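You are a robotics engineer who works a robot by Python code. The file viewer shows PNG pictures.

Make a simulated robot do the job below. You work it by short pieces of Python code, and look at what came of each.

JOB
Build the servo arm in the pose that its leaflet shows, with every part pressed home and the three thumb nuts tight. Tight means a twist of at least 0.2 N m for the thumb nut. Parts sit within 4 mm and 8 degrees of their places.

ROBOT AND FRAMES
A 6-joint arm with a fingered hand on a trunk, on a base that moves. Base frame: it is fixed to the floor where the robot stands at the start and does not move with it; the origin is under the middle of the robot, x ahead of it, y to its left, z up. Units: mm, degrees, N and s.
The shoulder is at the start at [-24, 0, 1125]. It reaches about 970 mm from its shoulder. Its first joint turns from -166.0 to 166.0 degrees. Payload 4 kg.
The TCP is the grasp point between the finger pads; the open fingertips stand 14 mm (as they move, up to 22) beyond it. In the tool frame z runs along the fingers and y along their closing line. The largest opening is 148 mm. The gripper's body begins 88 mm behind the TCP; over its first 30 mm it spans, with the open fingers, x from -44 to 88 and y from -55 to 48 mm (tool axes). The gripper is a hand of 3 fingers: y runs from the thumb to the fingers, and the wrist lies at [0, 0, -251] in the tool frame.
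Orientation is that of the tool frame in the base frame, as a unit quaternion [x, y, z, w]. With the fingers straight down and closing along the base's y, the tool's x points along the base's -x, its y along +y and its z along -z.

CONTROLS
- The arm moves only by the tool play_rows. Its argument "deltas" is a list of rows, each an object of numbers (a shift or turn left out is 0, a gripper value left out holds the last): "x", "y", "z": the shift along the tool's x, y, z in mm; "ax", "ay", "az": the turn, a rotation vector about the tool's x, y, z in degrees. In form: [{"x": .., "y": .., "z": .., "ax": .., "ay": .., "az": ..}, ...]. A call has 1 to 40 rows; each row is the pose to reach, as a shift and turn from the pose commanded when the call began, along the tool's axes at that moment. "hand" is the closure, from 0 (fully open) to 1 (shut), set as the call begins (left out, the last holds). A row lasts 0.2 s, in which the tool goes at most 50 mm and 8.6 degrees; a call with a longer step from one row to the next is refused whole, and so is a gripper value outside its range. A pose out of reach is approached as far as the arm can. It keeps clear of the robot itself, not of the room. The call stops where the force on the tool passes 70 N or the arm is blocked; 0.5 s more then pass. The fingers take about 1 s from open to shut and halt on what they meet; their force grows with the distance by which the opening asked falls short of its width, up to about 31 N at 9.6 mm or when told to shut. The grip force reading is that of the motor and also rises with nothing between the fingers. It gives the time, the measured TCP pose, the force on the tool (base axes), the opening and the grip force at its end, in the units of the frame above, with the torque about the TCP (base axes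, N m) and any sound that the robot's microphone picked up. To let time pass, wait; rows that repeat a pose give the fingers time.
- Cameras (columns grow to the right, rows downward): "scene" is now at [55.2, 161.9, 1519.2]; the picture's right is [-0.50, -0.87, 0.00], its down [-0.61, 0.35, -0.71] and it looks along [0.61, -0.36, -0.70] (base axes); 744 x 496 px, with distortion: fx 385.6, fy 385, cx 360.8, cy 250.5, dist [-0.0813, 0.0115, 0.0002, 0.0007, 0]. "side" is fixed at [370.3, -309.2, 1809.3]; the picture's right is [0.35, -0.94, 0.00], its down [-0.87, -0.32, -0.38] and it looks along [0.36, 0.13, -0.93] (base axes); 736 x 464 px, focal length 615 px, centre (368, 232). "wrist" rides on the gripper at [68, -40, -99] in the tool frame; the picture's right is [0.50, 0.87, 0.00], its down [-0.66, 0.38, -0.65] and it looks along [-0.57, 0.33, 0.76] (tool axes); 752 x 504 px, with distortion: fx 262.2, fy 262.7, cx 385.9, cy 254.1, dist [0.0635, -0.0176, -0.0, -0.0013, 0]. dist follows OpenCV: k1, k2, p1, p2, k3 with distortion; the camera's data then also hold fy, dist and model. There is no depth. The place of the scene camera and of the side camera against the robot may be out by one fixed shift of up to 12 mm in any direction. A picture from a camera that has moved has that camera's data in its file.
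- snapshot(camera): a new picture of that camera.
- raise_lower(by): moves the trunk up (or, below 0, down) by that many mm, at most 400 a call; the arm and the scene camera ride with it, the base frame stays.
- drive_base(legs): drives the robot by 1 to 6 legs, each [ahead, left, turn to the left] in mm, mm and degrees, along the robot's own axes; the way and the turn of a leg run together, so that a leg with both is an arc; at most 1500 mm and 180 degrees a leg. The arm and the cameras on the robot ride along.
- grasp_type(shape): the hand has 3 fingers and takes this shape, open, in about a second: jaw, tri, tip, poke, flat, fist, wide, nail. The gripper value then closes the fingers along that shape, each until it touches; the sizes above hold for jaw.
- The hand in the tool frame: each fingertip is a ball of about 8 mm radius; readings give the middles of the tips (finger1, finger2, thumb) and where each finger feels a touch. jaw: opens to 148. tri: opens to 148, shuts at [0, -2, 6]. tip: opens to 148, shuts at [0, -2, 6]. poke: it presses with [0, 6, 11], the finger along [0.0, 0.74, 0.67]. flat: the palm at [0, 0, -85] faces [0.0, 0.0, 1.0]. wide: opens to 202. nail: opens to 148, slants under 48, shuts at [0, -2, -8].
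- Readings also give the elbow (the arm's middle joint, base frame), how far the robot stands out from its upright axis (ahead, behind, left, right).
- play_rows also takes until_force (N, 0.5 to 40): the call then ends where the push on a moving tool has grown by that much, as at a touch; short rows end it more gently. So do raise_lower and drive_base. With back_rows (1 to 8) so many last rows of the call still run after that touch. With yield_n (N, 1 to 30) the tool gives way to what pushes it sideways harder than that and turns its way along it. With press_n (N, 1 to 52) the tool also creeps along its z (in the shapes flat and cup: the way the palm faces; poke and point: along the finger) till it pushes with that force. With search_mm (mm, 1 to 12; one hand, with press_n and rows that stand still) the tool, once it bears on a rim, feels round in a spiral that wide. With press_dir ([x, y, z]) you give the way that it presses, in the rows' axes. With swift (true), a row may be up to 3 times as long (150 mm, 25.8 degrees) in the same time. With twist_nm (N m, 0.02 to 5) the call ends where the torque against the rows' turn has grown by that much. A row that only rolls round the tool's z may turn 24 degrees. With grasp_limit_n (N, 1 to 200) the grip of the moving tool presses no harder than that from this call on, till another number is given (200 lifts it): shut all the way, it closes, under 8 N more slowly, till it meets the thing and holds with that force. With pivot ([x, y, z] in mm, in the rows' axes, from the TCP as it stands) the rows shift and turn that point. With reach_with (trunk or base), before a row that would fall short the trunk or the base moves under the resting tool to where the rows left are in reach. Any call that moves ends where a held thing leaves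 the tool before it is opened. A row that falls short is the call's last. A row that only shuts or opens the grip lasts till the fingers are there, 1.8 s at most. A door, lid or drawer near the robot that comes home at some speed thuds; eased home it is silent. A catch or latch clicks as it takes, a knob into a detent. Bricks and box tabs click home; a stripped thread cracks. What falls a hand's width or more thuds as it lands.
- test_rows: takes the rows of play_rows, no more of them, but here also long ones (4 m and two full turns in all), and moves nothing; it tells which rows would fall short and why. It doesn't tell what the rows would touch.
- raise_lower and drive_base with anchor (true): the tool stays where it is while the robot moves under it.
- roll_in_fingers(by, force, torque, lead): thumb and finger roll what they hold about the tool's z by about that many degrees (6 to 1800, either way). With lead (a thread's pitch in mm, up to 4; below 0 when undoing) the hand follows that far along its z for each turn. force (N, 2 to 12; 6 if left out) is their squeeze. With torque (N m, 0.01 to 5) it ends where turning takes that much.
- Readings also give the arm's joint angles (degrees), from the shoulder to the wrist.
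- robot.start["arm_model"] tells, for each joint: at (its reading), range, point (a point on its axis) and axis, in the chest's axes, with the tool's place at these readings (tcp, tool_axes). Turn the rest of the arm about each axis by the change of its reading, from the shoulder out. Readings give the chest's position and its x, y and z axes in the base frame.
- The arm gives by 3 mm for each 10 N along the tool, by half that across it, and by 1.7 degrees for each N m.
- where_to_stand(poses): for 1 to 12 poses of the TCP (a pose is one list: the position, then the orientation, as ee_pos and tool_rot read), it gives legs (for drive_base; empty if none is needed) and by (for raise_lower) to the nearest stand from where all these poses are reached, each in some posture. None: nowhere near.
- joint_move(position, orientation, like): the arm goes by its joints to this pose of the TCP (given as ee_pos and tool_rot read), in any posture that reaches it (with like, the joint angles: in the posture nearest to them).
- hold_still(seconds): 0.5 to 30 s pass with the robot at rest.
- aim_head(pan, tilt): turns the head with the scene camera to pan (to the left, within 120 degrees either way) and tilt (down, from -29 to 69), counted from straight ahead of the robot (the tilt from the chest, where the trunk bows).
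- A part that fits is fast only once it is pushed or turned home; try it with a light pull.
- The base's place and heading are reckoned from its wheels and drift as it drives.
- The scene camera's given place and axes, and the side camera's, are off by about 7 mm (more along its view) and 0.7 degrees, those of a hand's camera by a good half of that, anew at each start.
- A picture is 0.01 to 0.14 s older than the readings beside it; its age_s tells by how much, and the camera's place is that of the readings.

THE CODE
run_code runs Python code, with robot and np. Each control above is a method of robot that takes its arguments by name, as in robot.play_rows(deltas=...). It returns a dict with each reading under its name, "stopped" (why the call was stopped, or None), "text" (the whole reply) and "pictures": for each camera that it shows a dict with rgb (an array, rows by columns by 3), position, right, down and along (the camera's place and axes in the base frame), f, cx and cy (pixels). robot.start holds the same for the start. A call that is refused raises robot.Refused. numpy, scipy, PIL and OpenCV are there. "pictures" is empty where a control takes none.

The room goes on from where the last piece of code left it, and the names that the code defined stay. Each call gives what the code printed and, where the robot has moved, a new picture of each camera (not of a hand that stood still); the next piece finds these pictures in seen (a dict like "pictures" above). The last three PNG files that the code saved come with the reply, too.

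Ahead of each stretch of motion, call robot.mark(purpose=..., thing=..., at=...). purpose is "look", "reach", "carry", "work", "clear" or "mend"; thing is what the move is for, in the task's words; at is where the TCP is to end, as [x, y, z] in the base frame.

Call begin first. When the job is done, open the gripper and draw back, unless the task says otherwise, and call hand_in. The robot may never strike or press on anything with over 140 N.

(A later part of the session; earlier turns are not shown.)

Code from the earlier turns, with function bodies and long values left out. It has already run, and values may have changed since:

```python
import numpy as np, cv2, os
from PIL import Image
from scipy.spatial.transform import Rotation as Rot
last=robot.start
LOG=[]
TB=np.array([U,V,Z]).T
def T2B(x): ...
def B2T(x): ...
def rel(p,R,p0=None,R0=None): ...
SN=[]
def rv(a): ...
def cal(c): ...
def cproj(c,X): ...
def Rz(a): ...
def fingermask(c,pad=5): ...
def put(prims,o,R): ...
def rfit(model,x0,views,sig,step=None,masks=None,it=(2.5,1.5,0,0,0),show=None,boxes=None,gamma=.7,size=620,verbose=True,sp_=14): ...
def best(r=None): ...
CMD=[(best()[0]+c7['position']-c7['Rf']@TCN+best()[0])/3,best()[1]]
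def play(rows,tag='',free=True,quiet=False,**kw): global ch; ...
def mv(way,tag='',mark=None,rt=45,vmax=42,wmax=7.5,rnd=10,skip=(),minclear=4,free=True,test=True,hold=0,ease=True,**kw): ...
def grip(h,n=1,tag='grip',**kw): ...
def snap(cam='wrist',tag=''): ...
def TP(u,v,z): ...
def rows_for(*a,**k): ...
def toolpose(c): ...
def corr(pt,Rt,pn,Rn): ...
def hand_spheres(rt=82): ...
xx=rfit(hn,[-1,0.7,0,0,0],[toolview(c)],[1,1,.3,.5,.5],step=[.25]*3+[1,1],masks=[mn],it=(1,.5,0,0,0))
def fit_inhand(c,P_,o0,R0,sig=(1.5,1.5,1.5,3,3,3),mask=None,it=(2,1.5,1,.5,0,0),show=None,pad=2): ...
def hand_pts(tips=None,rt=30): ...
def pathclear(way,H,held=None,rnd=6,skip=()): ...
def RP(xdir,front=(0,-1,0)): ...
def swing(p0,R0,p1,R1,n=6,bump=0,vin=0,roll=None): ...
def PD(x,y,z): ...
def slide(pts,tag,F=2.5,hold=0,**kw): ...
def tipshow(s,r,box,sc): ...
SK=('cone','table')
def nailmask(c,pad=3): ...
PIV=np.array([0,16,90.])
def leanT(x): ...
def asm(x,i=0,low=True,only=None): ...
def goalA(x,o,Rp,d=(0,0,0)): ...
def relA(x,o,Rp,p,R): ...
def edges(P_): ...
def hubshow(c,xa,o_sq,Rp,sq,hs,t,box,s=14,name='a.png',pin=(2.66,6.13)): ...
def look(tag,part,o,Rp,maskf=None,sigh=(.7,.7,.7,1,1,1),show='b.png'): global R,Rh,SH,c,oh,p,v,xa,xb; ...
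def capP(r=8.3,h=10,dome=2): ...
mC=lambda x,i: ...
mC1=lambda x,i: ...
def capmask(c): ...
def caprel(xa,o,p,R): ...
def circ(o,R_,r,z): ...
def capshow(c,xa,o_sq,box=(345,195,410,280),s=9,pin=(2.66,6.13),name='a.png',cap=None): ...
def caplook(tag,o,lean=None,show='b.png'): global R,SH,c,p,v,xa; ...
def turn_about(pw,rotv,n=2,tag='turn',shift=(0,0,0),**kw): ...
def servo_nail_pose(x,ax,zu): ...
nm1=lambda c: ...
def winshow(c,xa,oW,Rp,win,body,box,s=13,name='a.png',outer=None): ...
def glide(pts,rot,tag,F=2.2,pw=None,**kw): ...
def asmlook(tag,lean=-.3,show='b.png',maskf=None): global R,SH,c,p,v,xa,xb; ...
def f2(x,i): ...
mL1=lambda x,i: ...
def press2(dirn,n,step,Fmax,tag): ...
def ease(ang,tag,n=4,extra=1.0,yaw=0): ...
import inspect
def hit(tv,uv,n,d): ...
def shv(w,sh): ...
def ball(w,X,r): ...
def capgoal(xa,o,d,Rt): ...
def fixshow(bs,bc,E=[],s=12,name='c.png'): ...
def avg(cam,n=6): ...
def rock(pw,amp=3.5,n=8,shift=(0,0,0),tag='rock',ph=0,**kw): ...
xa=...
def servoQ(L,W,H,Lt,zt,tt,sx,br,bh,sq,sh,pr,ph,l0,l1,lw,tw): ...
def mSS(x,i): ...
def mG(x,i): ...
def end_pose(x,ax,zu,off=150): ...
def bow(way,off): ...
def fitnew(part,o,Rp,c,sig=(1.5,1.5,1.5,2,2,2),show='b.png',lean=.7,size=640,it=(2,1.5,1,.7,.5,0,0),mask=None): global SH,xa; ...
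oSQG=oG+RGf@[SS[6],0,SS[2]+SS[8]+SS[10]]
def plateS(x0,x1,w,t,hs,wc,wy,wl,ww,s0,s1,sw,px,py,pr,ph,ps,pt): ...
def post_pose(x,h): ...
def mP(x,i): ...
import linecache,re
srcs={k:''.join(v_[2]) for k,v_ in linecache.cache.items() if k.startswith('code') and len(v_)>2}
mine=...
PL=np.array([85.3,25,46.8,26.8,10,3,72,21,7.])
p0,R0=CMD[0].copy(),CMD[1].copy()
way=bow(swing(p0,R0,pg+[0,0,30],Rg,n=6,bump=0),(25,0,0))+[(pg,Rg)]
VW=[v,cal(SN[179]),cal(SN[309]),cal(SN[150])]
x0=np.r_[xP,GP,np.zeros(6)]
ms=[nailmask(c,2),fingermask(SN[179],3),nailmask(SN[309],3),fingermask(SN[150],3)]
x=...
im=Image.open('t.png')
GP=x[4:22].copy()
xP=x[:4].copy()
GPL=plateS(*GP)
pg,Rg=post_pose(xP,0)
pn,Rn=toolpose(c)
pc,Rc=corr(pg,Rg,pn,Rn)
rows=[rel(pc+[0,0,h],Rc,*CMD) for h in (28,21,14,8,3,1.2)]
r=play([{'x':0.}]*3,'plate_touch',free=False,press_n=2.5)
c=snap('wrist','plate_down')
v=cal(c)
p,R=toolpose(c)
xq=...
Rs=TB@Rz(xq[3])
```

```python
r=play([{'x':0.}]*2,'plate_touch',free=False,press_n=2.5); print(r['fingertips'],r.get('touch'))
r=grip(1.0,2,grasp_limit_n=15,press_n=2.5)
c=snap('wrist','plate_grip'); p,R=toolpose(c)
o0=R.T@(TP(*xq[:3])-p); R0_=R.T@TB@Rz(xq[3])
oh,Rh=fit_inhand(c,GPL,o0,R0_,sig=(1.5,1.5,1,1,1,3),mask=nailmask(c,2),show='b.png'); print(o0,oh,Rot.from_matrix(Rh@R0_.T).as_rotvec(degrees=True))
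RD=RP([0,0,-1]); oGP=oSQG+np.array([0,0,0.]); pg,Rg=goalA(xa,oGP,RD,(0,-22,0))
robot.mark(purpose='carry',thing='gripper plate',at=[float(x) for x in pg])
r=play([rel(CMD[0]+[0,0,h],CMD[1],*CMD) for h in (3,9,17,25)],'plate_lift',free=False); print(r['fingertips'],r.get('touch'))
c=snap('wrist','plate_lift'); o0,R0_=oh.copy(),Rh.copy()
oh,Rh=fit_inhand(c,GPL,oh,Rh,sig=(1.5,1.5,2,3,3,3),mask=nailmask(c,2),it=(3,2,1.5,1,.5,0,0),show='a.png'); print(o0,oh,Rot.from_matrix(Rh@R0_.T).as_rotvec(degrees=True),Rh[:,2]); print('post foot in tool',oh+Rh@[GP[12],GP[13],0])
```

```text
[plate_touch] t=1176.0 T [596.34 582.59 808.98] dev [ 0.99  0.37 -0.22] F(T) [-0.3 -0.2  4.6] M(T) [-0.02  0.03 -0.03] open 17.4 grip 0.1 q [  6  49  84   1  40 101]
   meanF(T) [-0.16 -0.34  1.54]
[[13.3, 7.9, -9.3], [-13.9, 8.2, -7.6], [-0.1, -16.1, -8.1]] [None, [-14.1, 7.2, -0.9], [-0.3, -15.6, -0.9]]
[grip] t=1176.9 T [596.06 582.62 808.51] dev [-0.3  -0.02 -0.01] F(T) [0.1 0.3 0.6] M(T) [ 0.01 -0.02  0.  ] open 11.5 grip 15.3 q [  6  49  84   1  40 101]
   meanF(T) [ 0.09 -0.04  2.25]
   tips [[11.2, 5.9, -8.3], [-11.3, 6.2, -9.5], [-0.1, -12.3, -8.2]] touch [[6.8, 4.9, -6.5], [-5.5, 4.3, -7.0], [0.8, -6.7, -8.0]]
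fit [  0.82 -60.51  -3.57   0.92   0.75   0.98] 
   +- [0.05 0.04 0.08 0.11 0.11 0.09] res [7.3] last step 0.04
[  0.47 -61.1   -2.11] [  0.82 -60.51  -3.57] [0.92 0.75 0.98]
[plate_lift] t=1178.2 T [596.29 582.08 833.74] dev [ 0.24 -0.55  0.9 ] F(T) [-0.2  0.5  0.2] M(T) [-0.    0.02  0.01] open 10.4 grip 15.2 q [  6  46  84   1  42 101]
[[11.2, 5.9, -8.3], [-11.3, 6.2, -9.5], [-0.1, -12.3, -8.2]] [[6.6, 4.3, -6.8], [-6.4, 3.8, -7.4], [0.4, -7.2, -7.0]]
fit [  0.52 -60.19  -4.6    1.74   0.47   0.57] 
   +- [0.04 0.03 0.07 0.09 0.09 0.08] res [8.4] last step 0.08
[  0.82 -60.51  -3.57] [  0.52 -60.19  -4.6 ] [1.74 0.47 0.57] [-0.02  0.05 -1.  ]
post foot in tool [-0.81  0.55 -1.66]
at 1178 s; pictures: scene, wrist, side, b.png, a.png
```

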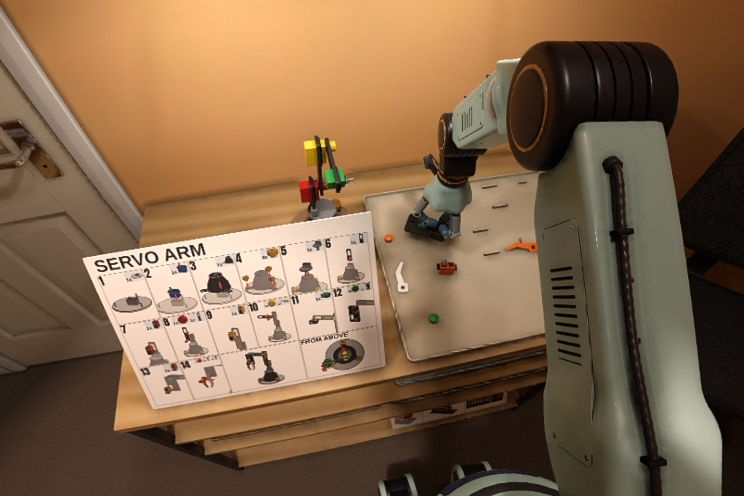

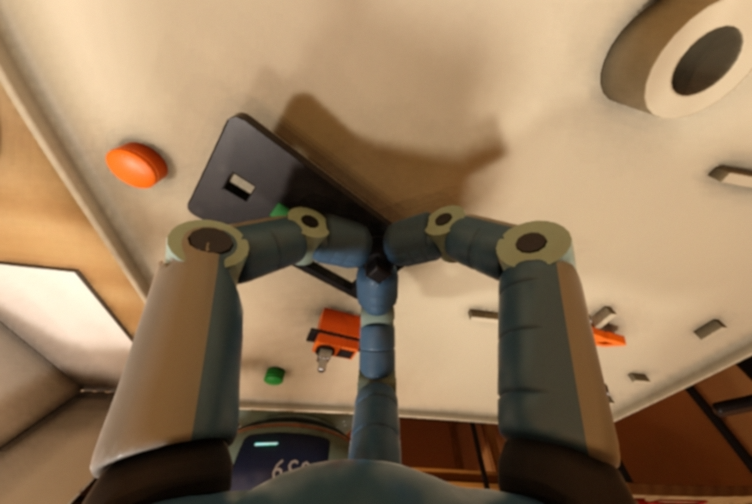

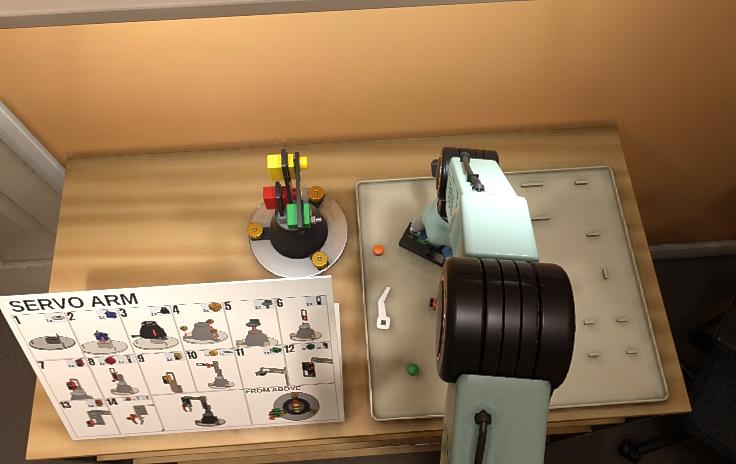

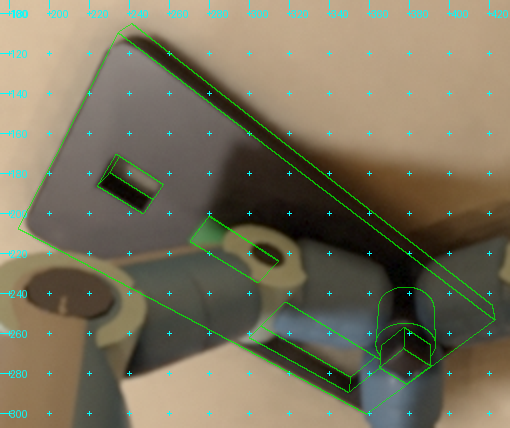

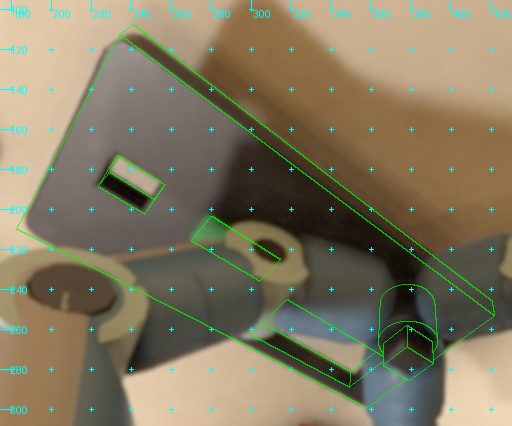

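```python
oGP=oSQG+np.array([0,-.5,0.]); pg,Rg=goalA(xa,oGP,RD,(0,-22,0)); p0,R0=CMD[0].copy(),CMD[1].copy()
way=bow(swing(p0+[0,0,15],R0,pg+PD(0,-35,0),Rg,n=6,bump=15),(30,0,0))+[(pg,Rg)]
qs=pathclear(way,hand_pts(last['fingertips']),put(GPL,oh,Rh)); print([B2T(w[0]).round() for w in way])
r=mv(way,'plate_carry',rt=13,skip=SK,wmax=6.5,hold=1); print(r['fingertips'],r.get('touch'))
c=snap('wrist','plate_carry'); o0,R0_=oh.copy(),Rh.copy()
oh,Rh=fit_inhand(c,GPL,oh,Rh,sig=(1.5,1.5,2,3,3,3),mask=nailmask(c,2),it=(2.5,2,1.5,1,.5,0,0),show='c.png'); print(o0,oh,Rot.from_matrix(Rh@R0_.T).as_rotvec(degrees=True),Rh[:,2])
e,a=look('plate1',GPL,oGP,RD,maskf=nm1); print(xa)
uv=cproj(v,(p+R@oh)[None])[0]; hubshow(c,xa,oSQG,RD,7.74,8.6,5.58,(uv[0]-28,uv[1]-28,uv[0]+28,uv[1]+28),s=8,pin=(2.3,7.1))
```

```text
tilt 88 roll -33
hand [135, 136, 139, 142, 143, 136, 125, 114, 106, 98, 91, 84, 76, 71, 67, 62, 42, 34]
floor [843, 859, 874, 887, 897, 907, 916, 925, 932, 939, 944, 949, 952, 953, 954, 947, 941, 941]
part [92, 97, 108, 117, 116, 115, 101, 86, 72, 59, 49, 43, 39, 39, 42, 42, 21, 11]
part low [837, 853, 867, 878, 888, 897, 906, 914, 922, 930, 938, 945, 952, 959, 966, 973, 975, 975]
rows 18 ikerr 0.0 maxdq 8.4 qend [12. 54.  0. 84. 78. 98. 19.] {'leaflet': (79, 24, 17), 'table': (28, 8, 0), 'wall': (148, 31, 0)}
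[array([564., 579., 880.]), array([533., 576., 910.]), array([502., 572., 936.]), array([475., 569., 958.]), array([455., 565., 977.]), array([446., 560., 994.]), array([411., 561., 994.])]
[plate_carry] t=1182.2 T [411.49 561.29 994.2 ] dev [ 0.14 -0.09  0.22] F(T) [ 0.1 -0.5  0.9] M(T) [ 0.01 -0.03  0.  ] open 10.5 grip 15.1 q [12 54 85 78 98 19]
[[11.2, 5.9, -8.3], [-11.3, 6.2, -9.5], [-0.1, -12.3, -8.2]] [[5.7, 3.9, -6.6], [-6.2, 3.8, -6.7], [0.2, -5.8, -7.6]]
fit [  0.78 -60.22  -5.39   0.62  -0.29  -0.07] 
   +- [0.05 0.03 0.07 0.09 0.08 0.06] res [12.3] last step 0.14
[  0.52 -60.19  -4.6 ] [  0.78 -60.22  -5.39] [ 0.62 -0.29 -0.07] [-0.02  0.06 -1.  ]
fit [  0.54 -60.53  -4.92  -0.72  -0.13  -0.51 347.91 638.01 809.4   89.47   0.91  -0.03  -0.5   -2.11   0.26  -2.19   0.42] 
   +- [0.04 0.03 0.06 0.07 0.07 0.06 0.03 0.02 0.02 0.06 0.02 0.01 0.05 0.08 0.1  0.1  0.15] res [10.0, 18.2, 20.5] last step 0.06
part minus seat (XYZ) [ -0.97 -20.98   1.17] turn [-0.2 -0.8 -0.5]
[347.91 638.01 809.4   89.47   0.91  -0.03  -0.5 ]
at 1182 s; pictures: scene, wrist, side, c.png, b.png, a.png
```

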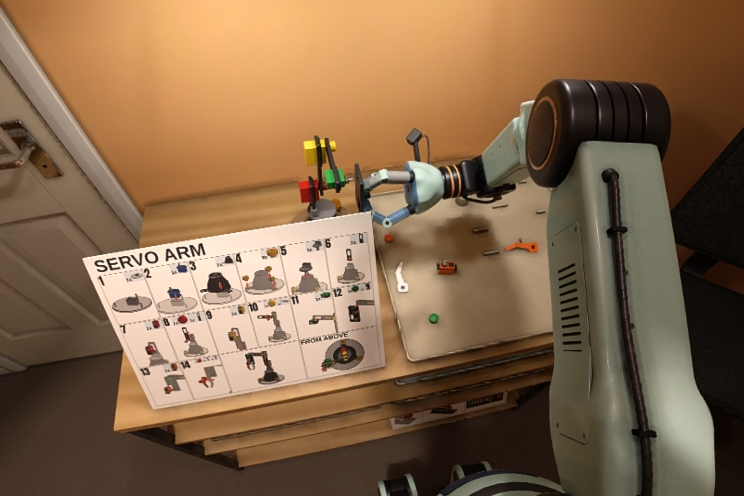

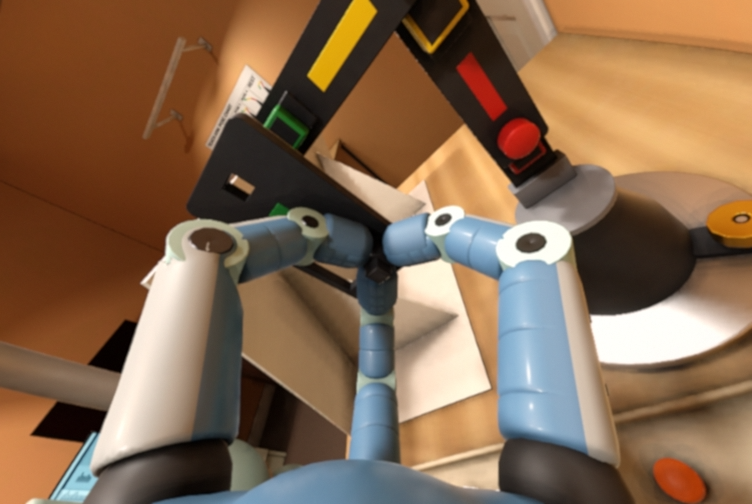

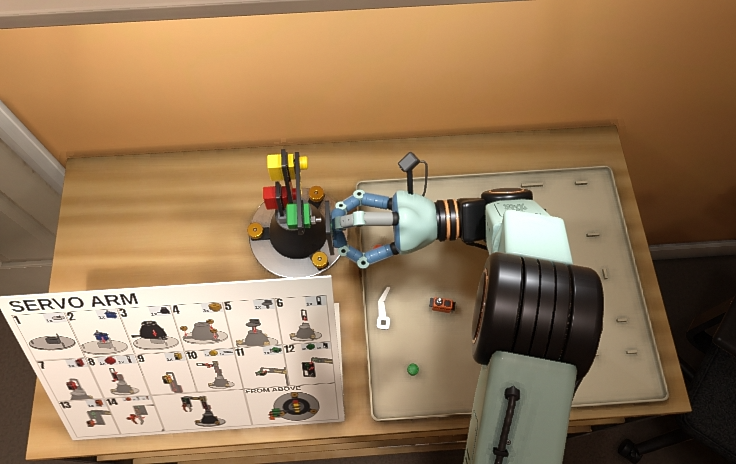

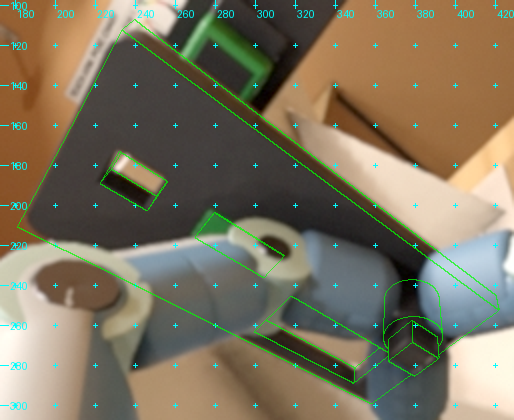

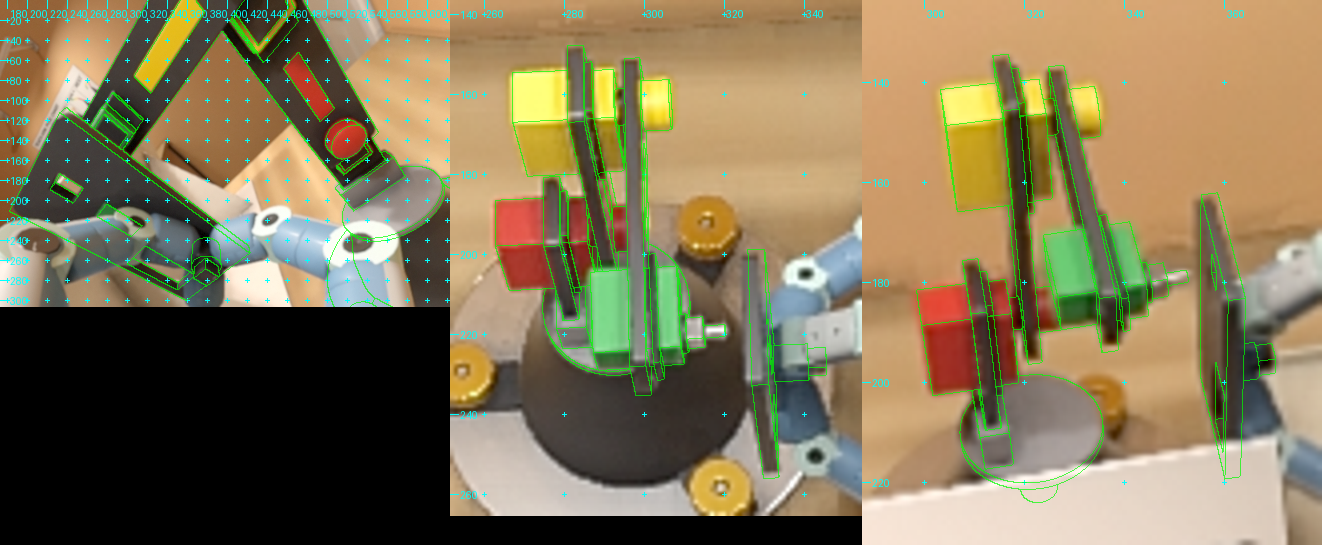

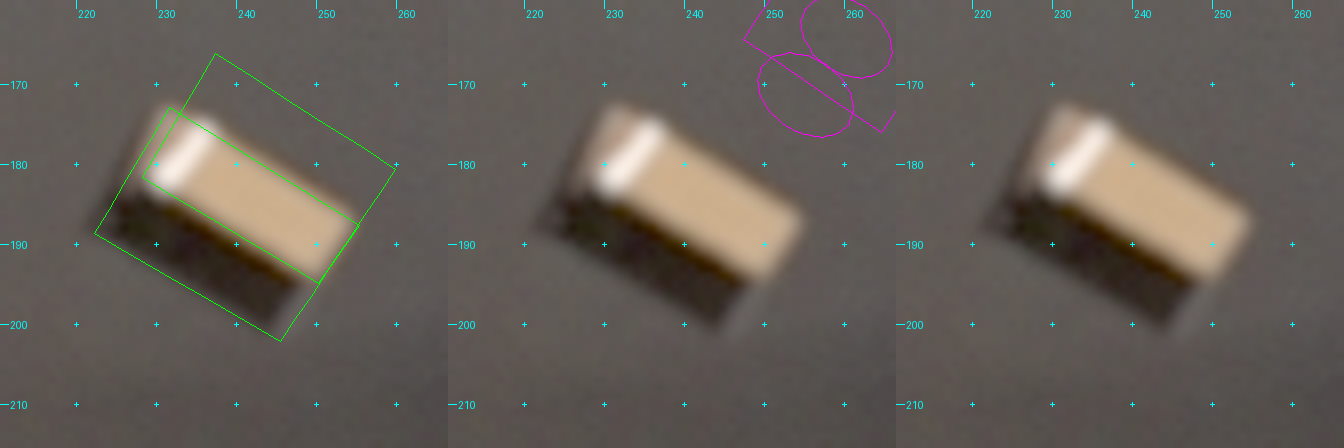

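```python
robot.mark(purpose='work',thing='gripper plate',at=[float(x) for x in goalA(xa,oGP,RD)[0]])
dx,dz=-e[0],-e[2]
r=glide([(dx*.7,3,dz*.7),(dx,6,dz),(dx,8.5,dz),(dx,11,dz),(dx,13,dz)],tuple(-a),'plate_pin',F=2.5,pw=p+R@oh)
e,a=look('plate2',GPL,oGP,RD,maskf=nm1); print(xa)
uv=cproj(v,(p+R@oh)[None])[0]; hb=(uv[0]-28,uv[1]-28,uv[0]+28,uv[1]+28); hubshow(c,xa,oSQG,RD,7.74,8.6,5.58,hb,s=8,pin=(2.3,7.1))
```

```text
[plate_pin] t=1183.7 T [397.31 560.58 992.69] dev [-0.72 -1.06 -0.03] F(T) [ 0.2 -1.   0.7] M(T) [-0.01 -0.   -0.01] open 10.5 grip 15.6 q [11 54 85 78 97 20]
   went (plate XYZ) [-0.8 14.2 -1.5] [[11.2, 5.9, -8.3], [-11.3, 6.2, -9.5], [-0.1, -12.3, -8.2]] [[5.9, 4.0, -7.1], [-5.5, 4.7, -6.3], [-0.2, -5.1, -8.1]]
fit [  0.01 -60.78  -4.3   -0.79  -0.11  -0.82 347.01 637.08 809.26  89.82   0.85  -0.01  -0.53  -1.32  -0.73  -1.29  -0.45] 
   +- [0.04 0.03 0.07 0.09 0.07 0.06 0.03 0.02 0.02 0.05 0.02 0.01 0.05 0.08 0.11 0.1  0.15] res [9.9, 18.8, 20.5] last step 0.09
part minus seat (XYZ) [-0.78 -7.09 -0.13] turn [-0.8 -0.5 -0.3]
[347.01 637.08 809.26  89.82   0.85  -0.01  -0.53]
at 1184 s; pictures: scene, wrist, side, b.png, a.png
```

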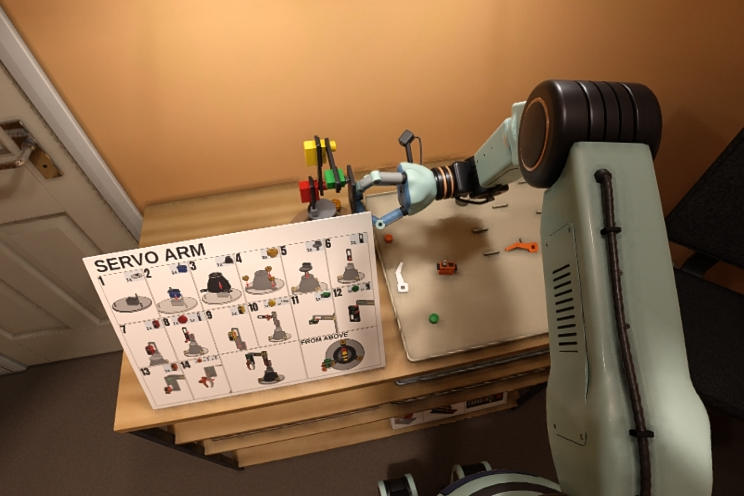

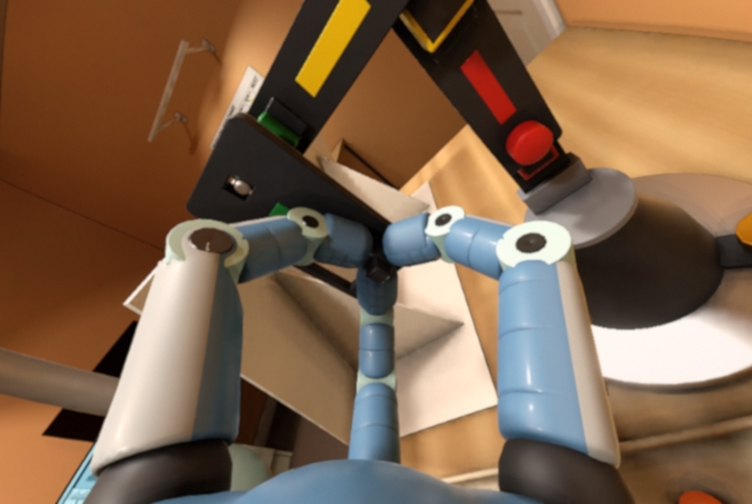

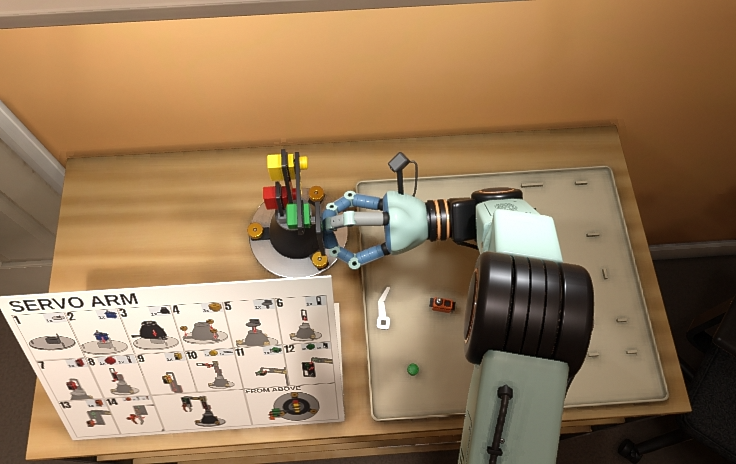

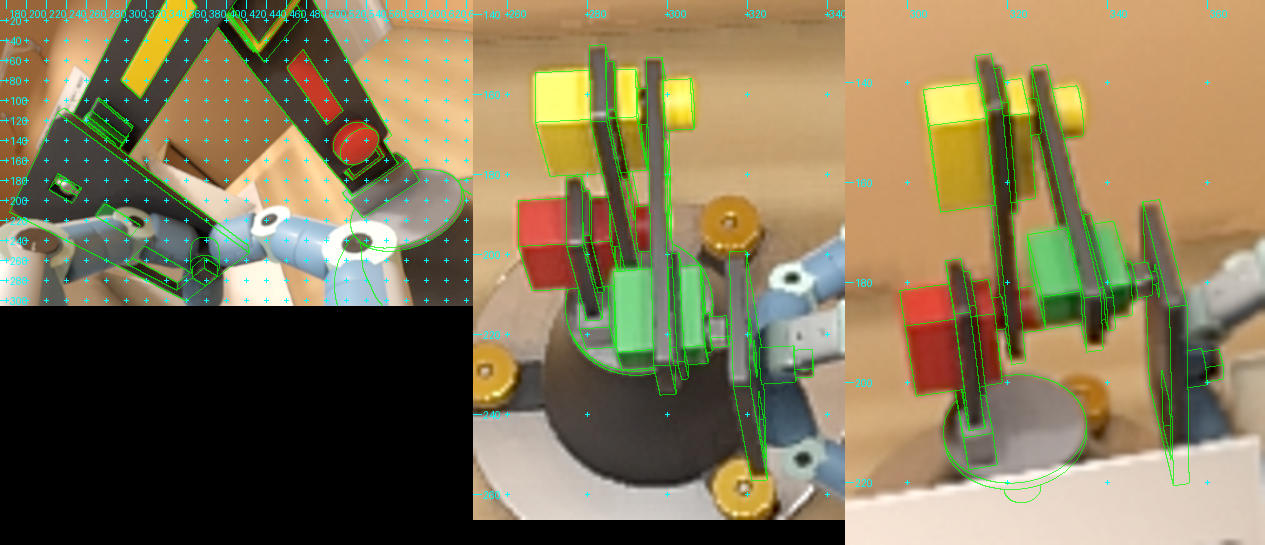

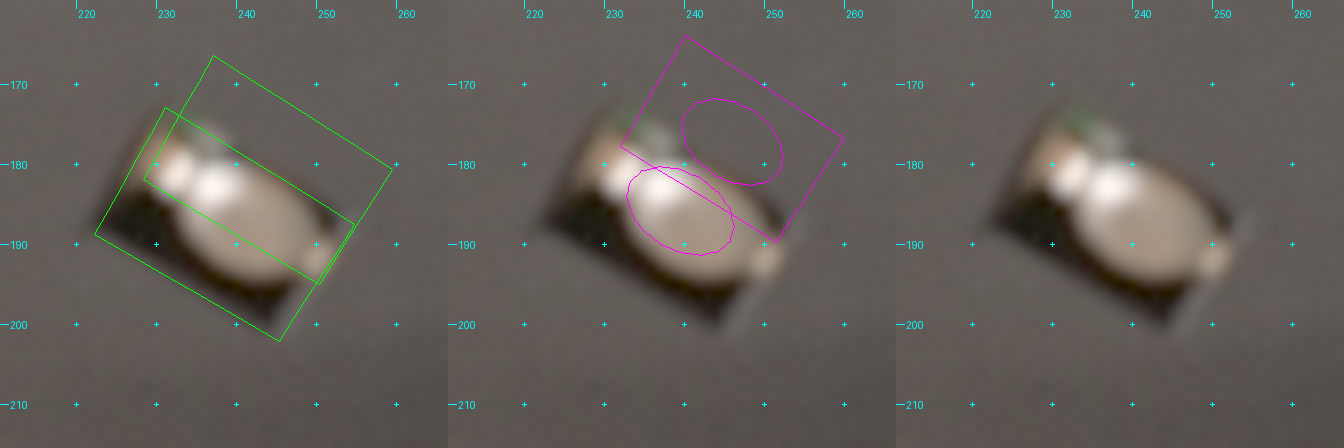

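```python
r=slide([(.5,.6,-.5),(.6,1.5,-.5),(.6,3,-.5),(.6,4.5,-.3),(.6,6,0)],'plate_sq',F=2.2); print(r['fingertips'],r.get('touch'))
e,a=look('plate3',GPL,oGP,RD,maskf=nm1,sigh=(.7,.7,1.5,2,1,1)); print(xa)
hubshow(c,xa,oSQG,RD,7.74,8.6,5.58,hb,s=8,pin=(2.6,7.1))
```

```text
[plate_sq] t=1185.0 T [391.32 562.03 991.91] dev [-0.72 -0.23 -0.81] F(T) [-0.8 -0.5 -0.2] M(T) [ 0.    0.   -0.03] open 10.5 grip 14.9 q [10 54 85 79 97 20]
   went (plate XYZ) [ 1.4  6.  -0.8]
[[11.2, 5.9, -8.3], [-11.3, 6.2, -9.5], [-0.1, -12.3, -8.2]] [[5.3, 4.9, -6.2], [-6.3, 4.3, -5.9], [0.4, -6.0, -7.4]]
fit [ -0.26 -60.94  -3.89  -0.33  -0.19  -0.23 347.25 637.69 808.51  90.01   0.64   0.2   -0.94  -1.62  -0.53  -1.36  -0.59] 
   +- [0.05 0.03 0.07 0.09 0.08 0.07 0.03 0.02 0.02 0.06 0.02 0.01 0.05 0.08 0.12 0.1  0.16] res [9.8, 18.8, 21.2] last step 0.09
part minus seat (XYZ) [-0.25 -1.5  -0.83] turn [-1.  -1.   0.1]
[347.25 637.69 808.51  90.01   0.64   0.2   -0.94]
at 1185 s; pictures: scene, wrist, side, b.png, a.png
```

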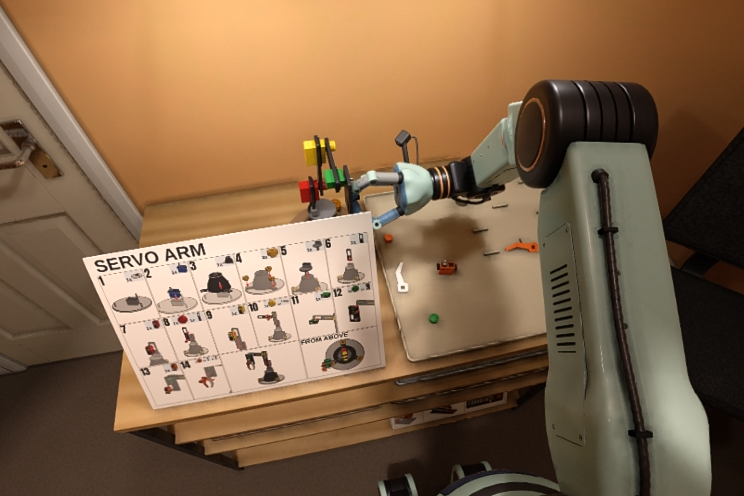

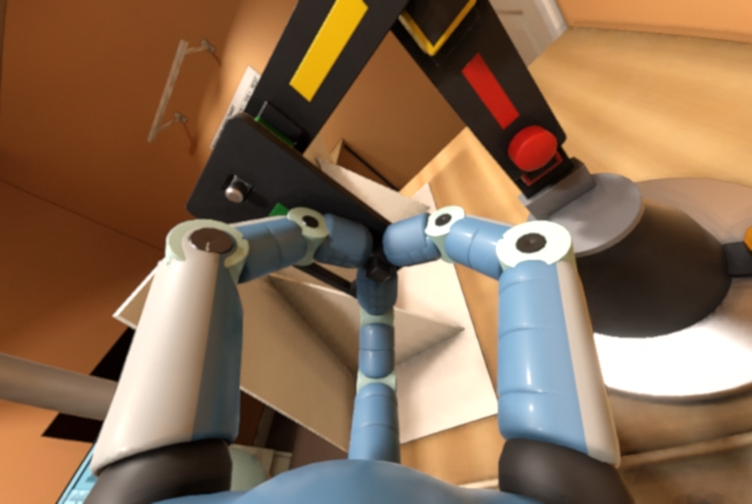

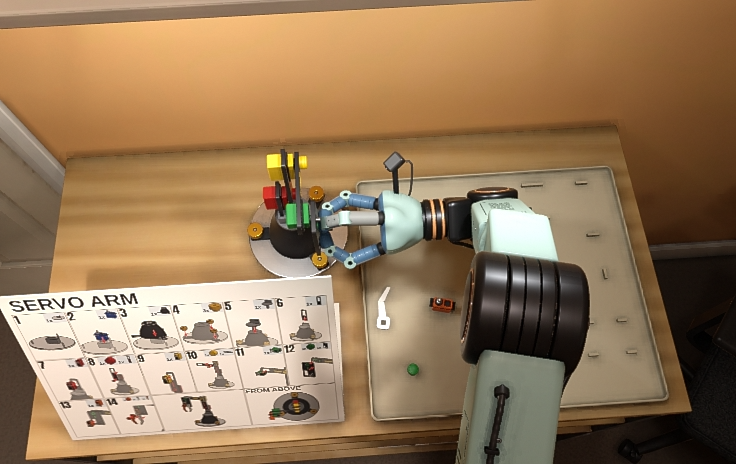

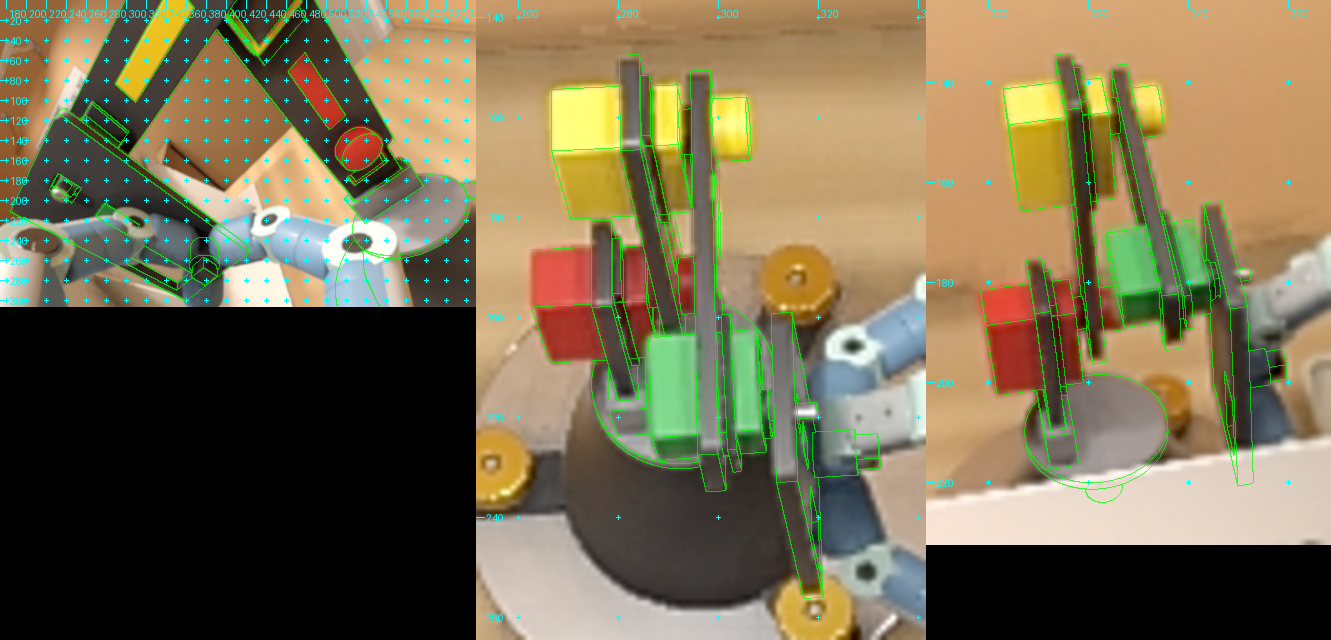

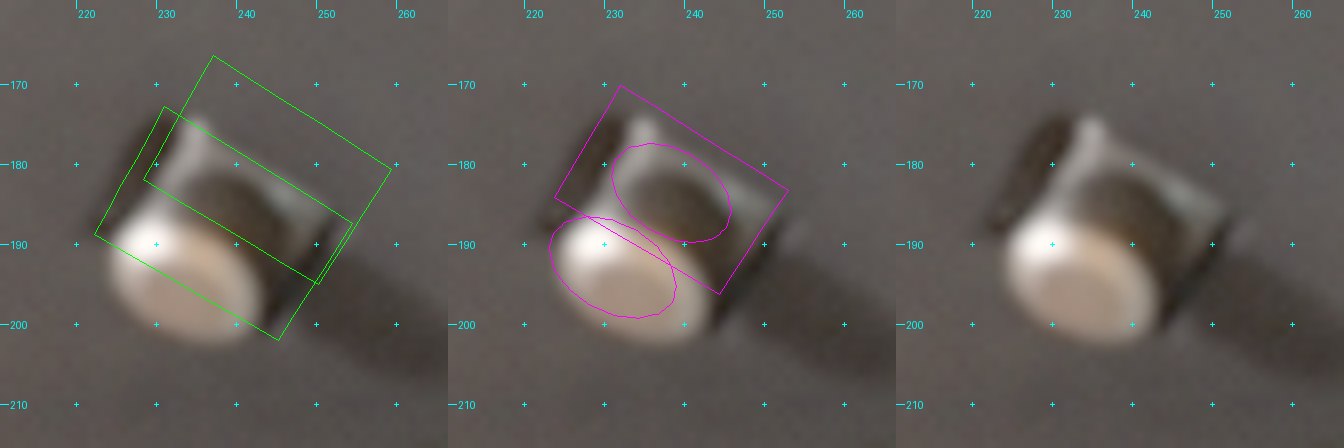

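```python
piv=T2B(xa[:3])+TB@Rz(xa[3])@PIV
r=turn_about(piv,PD(-3.4,0,-.8),5,'plate_press',shift=PD(0,1.5,0),until_force=2.8); print(r['fingertips'],r.get('touch'))
def arcpress(n,ang,pw2,ang2,Fmax,tag,yaw=0,dY=0):
    """steps along the build's rocking arc, with an extra tip about pw2 (tool frame)"""
    piv=T2B(xa[:3])+TB@Rz(xa[3])@PIV; p0=best()[0]
    for k in range(n):
        pm,Rm=best(); a_=piv+CMD[0]-pm; Q=rv(PD(ang,0,yaw)); pc=a_+Q@(CMD[0]-a_)+PD(0,dY,0); Rc=Q@CMD[1]
        b_=pc+Rc@pw2; Q2=rv(PD(ang2,0,0)); pc=b_+Q2@(pc-b_); Rc=Q2@Rc
        row=rel(pc,Rc,*CMD); r=play([row,row],tag,free=False,quiet=True); F=np.array(r['wrist_force'])
        print('went %.1f F %.1f'%((best()[0]-p0)@PD(0,1,0),-F@PD(0,1,0)),B2T(F).round(1),B2T(r['torque']).round(2),r.get('heard',''),r['stopped'] or '')
        if 'heard' in r or -F@PD(0,1,0)>Fmax or r['stopped']: break
    return r
if 'heard' not in r: r=arcpress(6,-.3,np.zeros(3),-1.0,3.3,'plate_press',yaw=-.1); print(r['fingertips'],r.get('touch'))
xa[4]=-4
e,a=look('plate4',GPL,oGP,RD,maskf=nm1,sigh=(1,1,3,4,2,1.5)); print(xa,oh)
uv=cproj(v,(p+R@oh)[None])[0]; hb=(uv[0]-28,uv[1]-28,uv[0]+28,uv[1]+28); hubshow(c,xa,oSQG,RD,7.74,8.6,5.58,hb,s=8,pin=(2.9,7.1))
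```

```text
[plate_press] t=1186.5 T [383.79 560.82 997.02] dev [-0.04 -0.64  0.93] F(T) [ 1.3  0.5 -1. ] M(T) [-0.    0.01  0.  ] open 10.4 grip 15.3 q [10 52 87 78 93 20]
[[11.2, 5.9, -8.3], [-11.3, 6.2, -9.5], [0.6, -10.7, -8.8]] [[6.7, 3.8, -7.5], [-5.6, 4.1, -7.5], [-0.5, -5.7, -6.5]]
went 0.6 F 1.7 [1.7 0.  0.4] [0.   0.05 0.01]  
went 0.5 F 1.2 [ 1.2 -0.5 -1.3] [-0.03  0.08  0.  ]  
went 1.4 F 1.4 [ 1.4  0.6 -1.3] [-0.02  0.11  0.  ]  
went 2.3 F 1.1 [ 1.1  0.9 -0.7] [-0.02  0.19  0.  ] snap 
[[11.3, 7.5, -9.3], [-11.3, 6.2, -9.5], [-0.3, -10.7, -10.1]] [[6.2, 5.3, -8.6], [-5.7, 4.1, -8.1], [0.0, -9.3, -4.2]]
fit [ -0.46 -60.51  -6.76   3.26  -0.25   0.08 347.66 637.83 810.06  90.07  -4.06  -0.02  -1.86  -1.45   0.62  -1.39   0.97] 
   +- [0.05 0.04 0.07 0.1  0.09 0.08 0.03 0.02 0.02 0.06 0.02 0.01 0.05 0.08 0.13 0.1  0.16] res [10.1, 21.2, 22.1] last step 0.2
part minus seat (XYZ) [-0.78  0.5  -0.76] turn [-1.4 -0.8  1. ]
[347.66 637.83 810.06  90.07  -4.06  -0.02  -1.86] [ -0.46 -60.51  -6.76]
at 1189 s; pictures: scene, wrist, side, b.png, a.png
```

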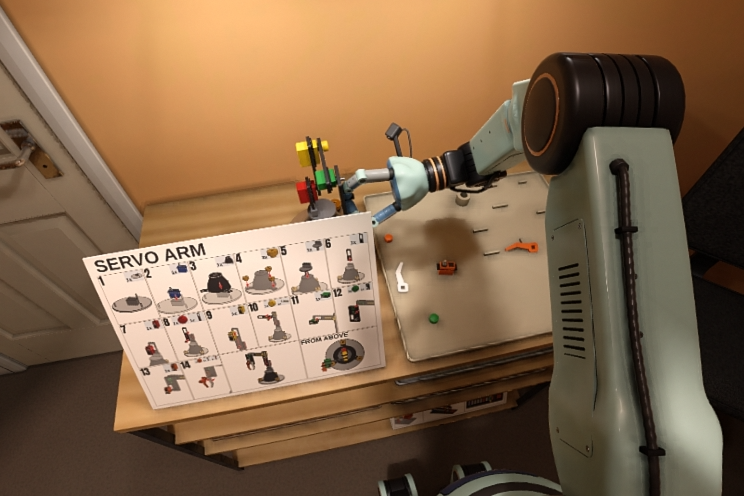

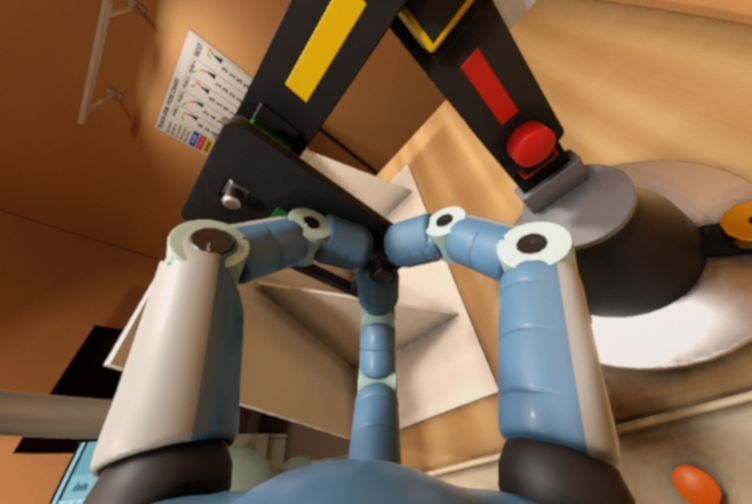

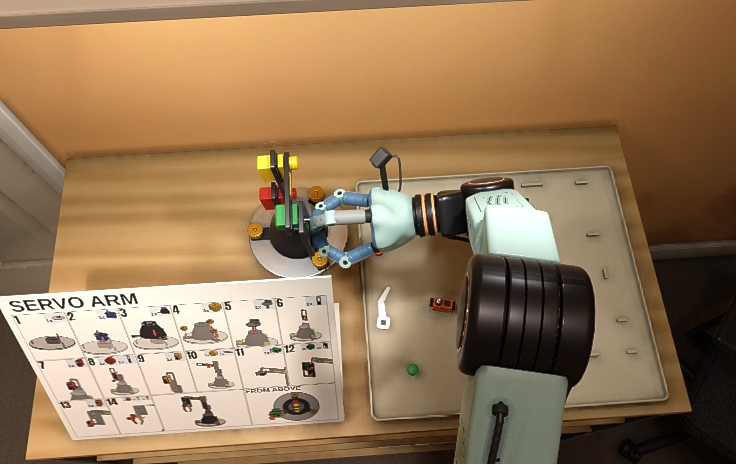

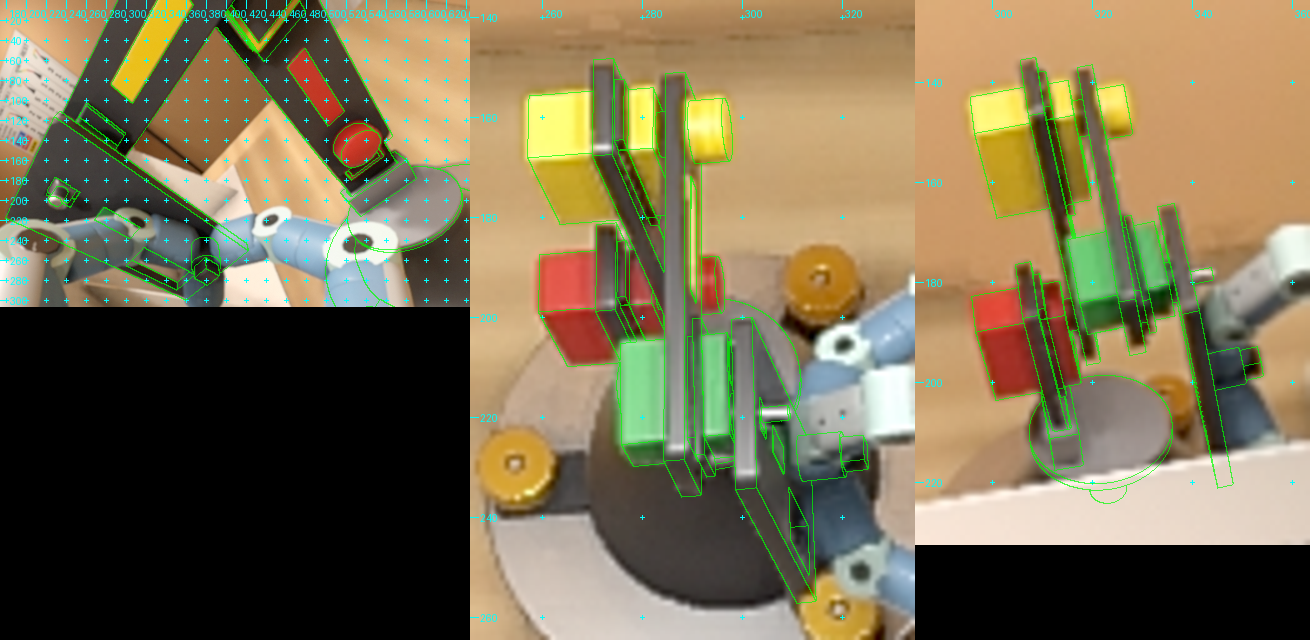

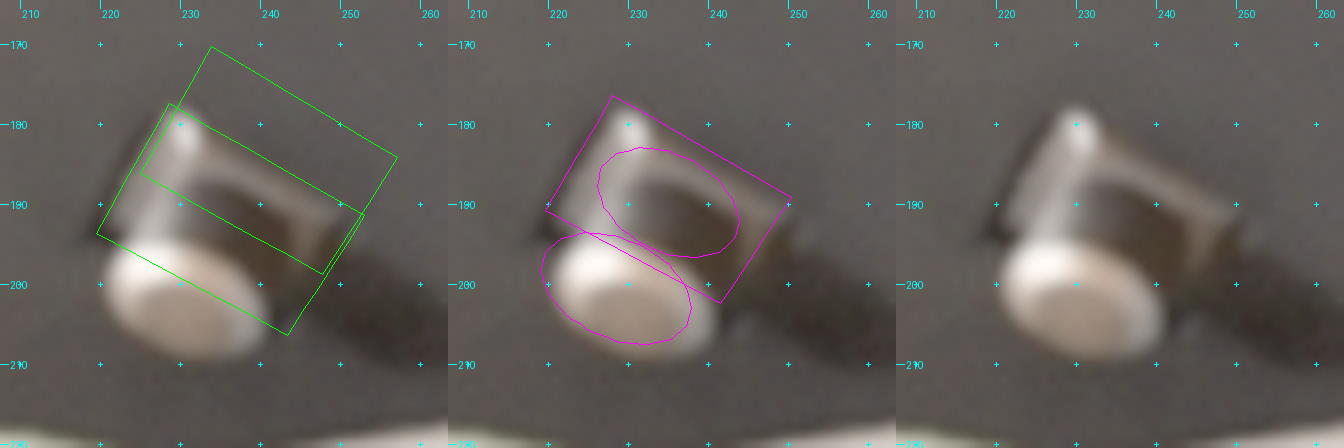

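```python
rq=[r_ for r_ in LOG if r_['tag']=='plate_sq'][-1]; pq,Rq=best(rq); pq=pq+PD(-.3,1.8,.6)
rows,ab=rows_for([(pq,Rq)],*CMD,vmax=3,wmax=2); r=play(rows,'plate_ease',free=False); print(r.get('heard'))
robot.mark(purpose='clear',thing='gripper plate',at=[float(x) for x in best()[0]+PD(0,-40,0)])
r=grip(.84,2,tag='plate_release'); print(r.get('heard'))
r=slide([(0,-3,0),(0,-10,0),(0,-20,0),(0,-31,0),(0,-40,0)],'plate_off',F=None)
c=snap('wrist','asm12'); v=cal(c); p,R=toolpose(c)
oP,RDf=fitnew(GPL,oGP,RD,c)
```

```text
[plate_ease] t=1190.1 T [388.38 561.81 993.15] dev [-1.14  0.09  0.64] F(T) [-0.2  0.3 -1.5] M(T) [-0.05  0.04  0.02] open 10.5 grip 15.1 q [10 54 85 79 96 19]
None
[plate_release] t=1191.3 T [388.41 561.61 993.63] dev [-1.1  -0.12  1.12] F(T) [ 0.8 -0.6  0.2] M(T) [-0.   -0.01 -0.02] open 24.0 grip 0.0 q [10 54 86 79 96 19]
   meanF(T) [ 0.13  0.12 -0.33]
   tips [[17.1, 10.4, -7.8], [-17.7, 10.2, -8.4], [-0.1, -19.1, -7.7]] touch None
None
[plate_off] t=1192.6 T [429.38 561.33 992.56] dev [-0.14 -0.45  0.05] F(T) [-0.8  0.2 -0.6] M(T) [ 0.   -0.01 -0.03] open 23.8 grip 0.1 q [14 55 82 76 99 20]
   went (plate XYZ) [ -0.3 -41.   -1.1]
fit [-87.88 -44.59 242.99   1.36  -0.48   0.42 347.32 637.9  810.05  90.34   0.87  -1.14  -1.32  -1.12  -0.    -1.33   0.3 ] 
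   +- [0.05 0.07 0.03 0.09 0.05 0.14 0.04 0.02 0.02 0.05 0.02 0.01 0.05 0.08 0.11 0.09 0.14] res [10.4, 18.9, 20.4] last step 0.1
seat [-87.88 -44.59 242.99] nominal [-87.49 -44.12 244.13] turn [ 1.4 -0.5  0.4]
at 1193 s; pictures: scene, wrist, side, b.png
```

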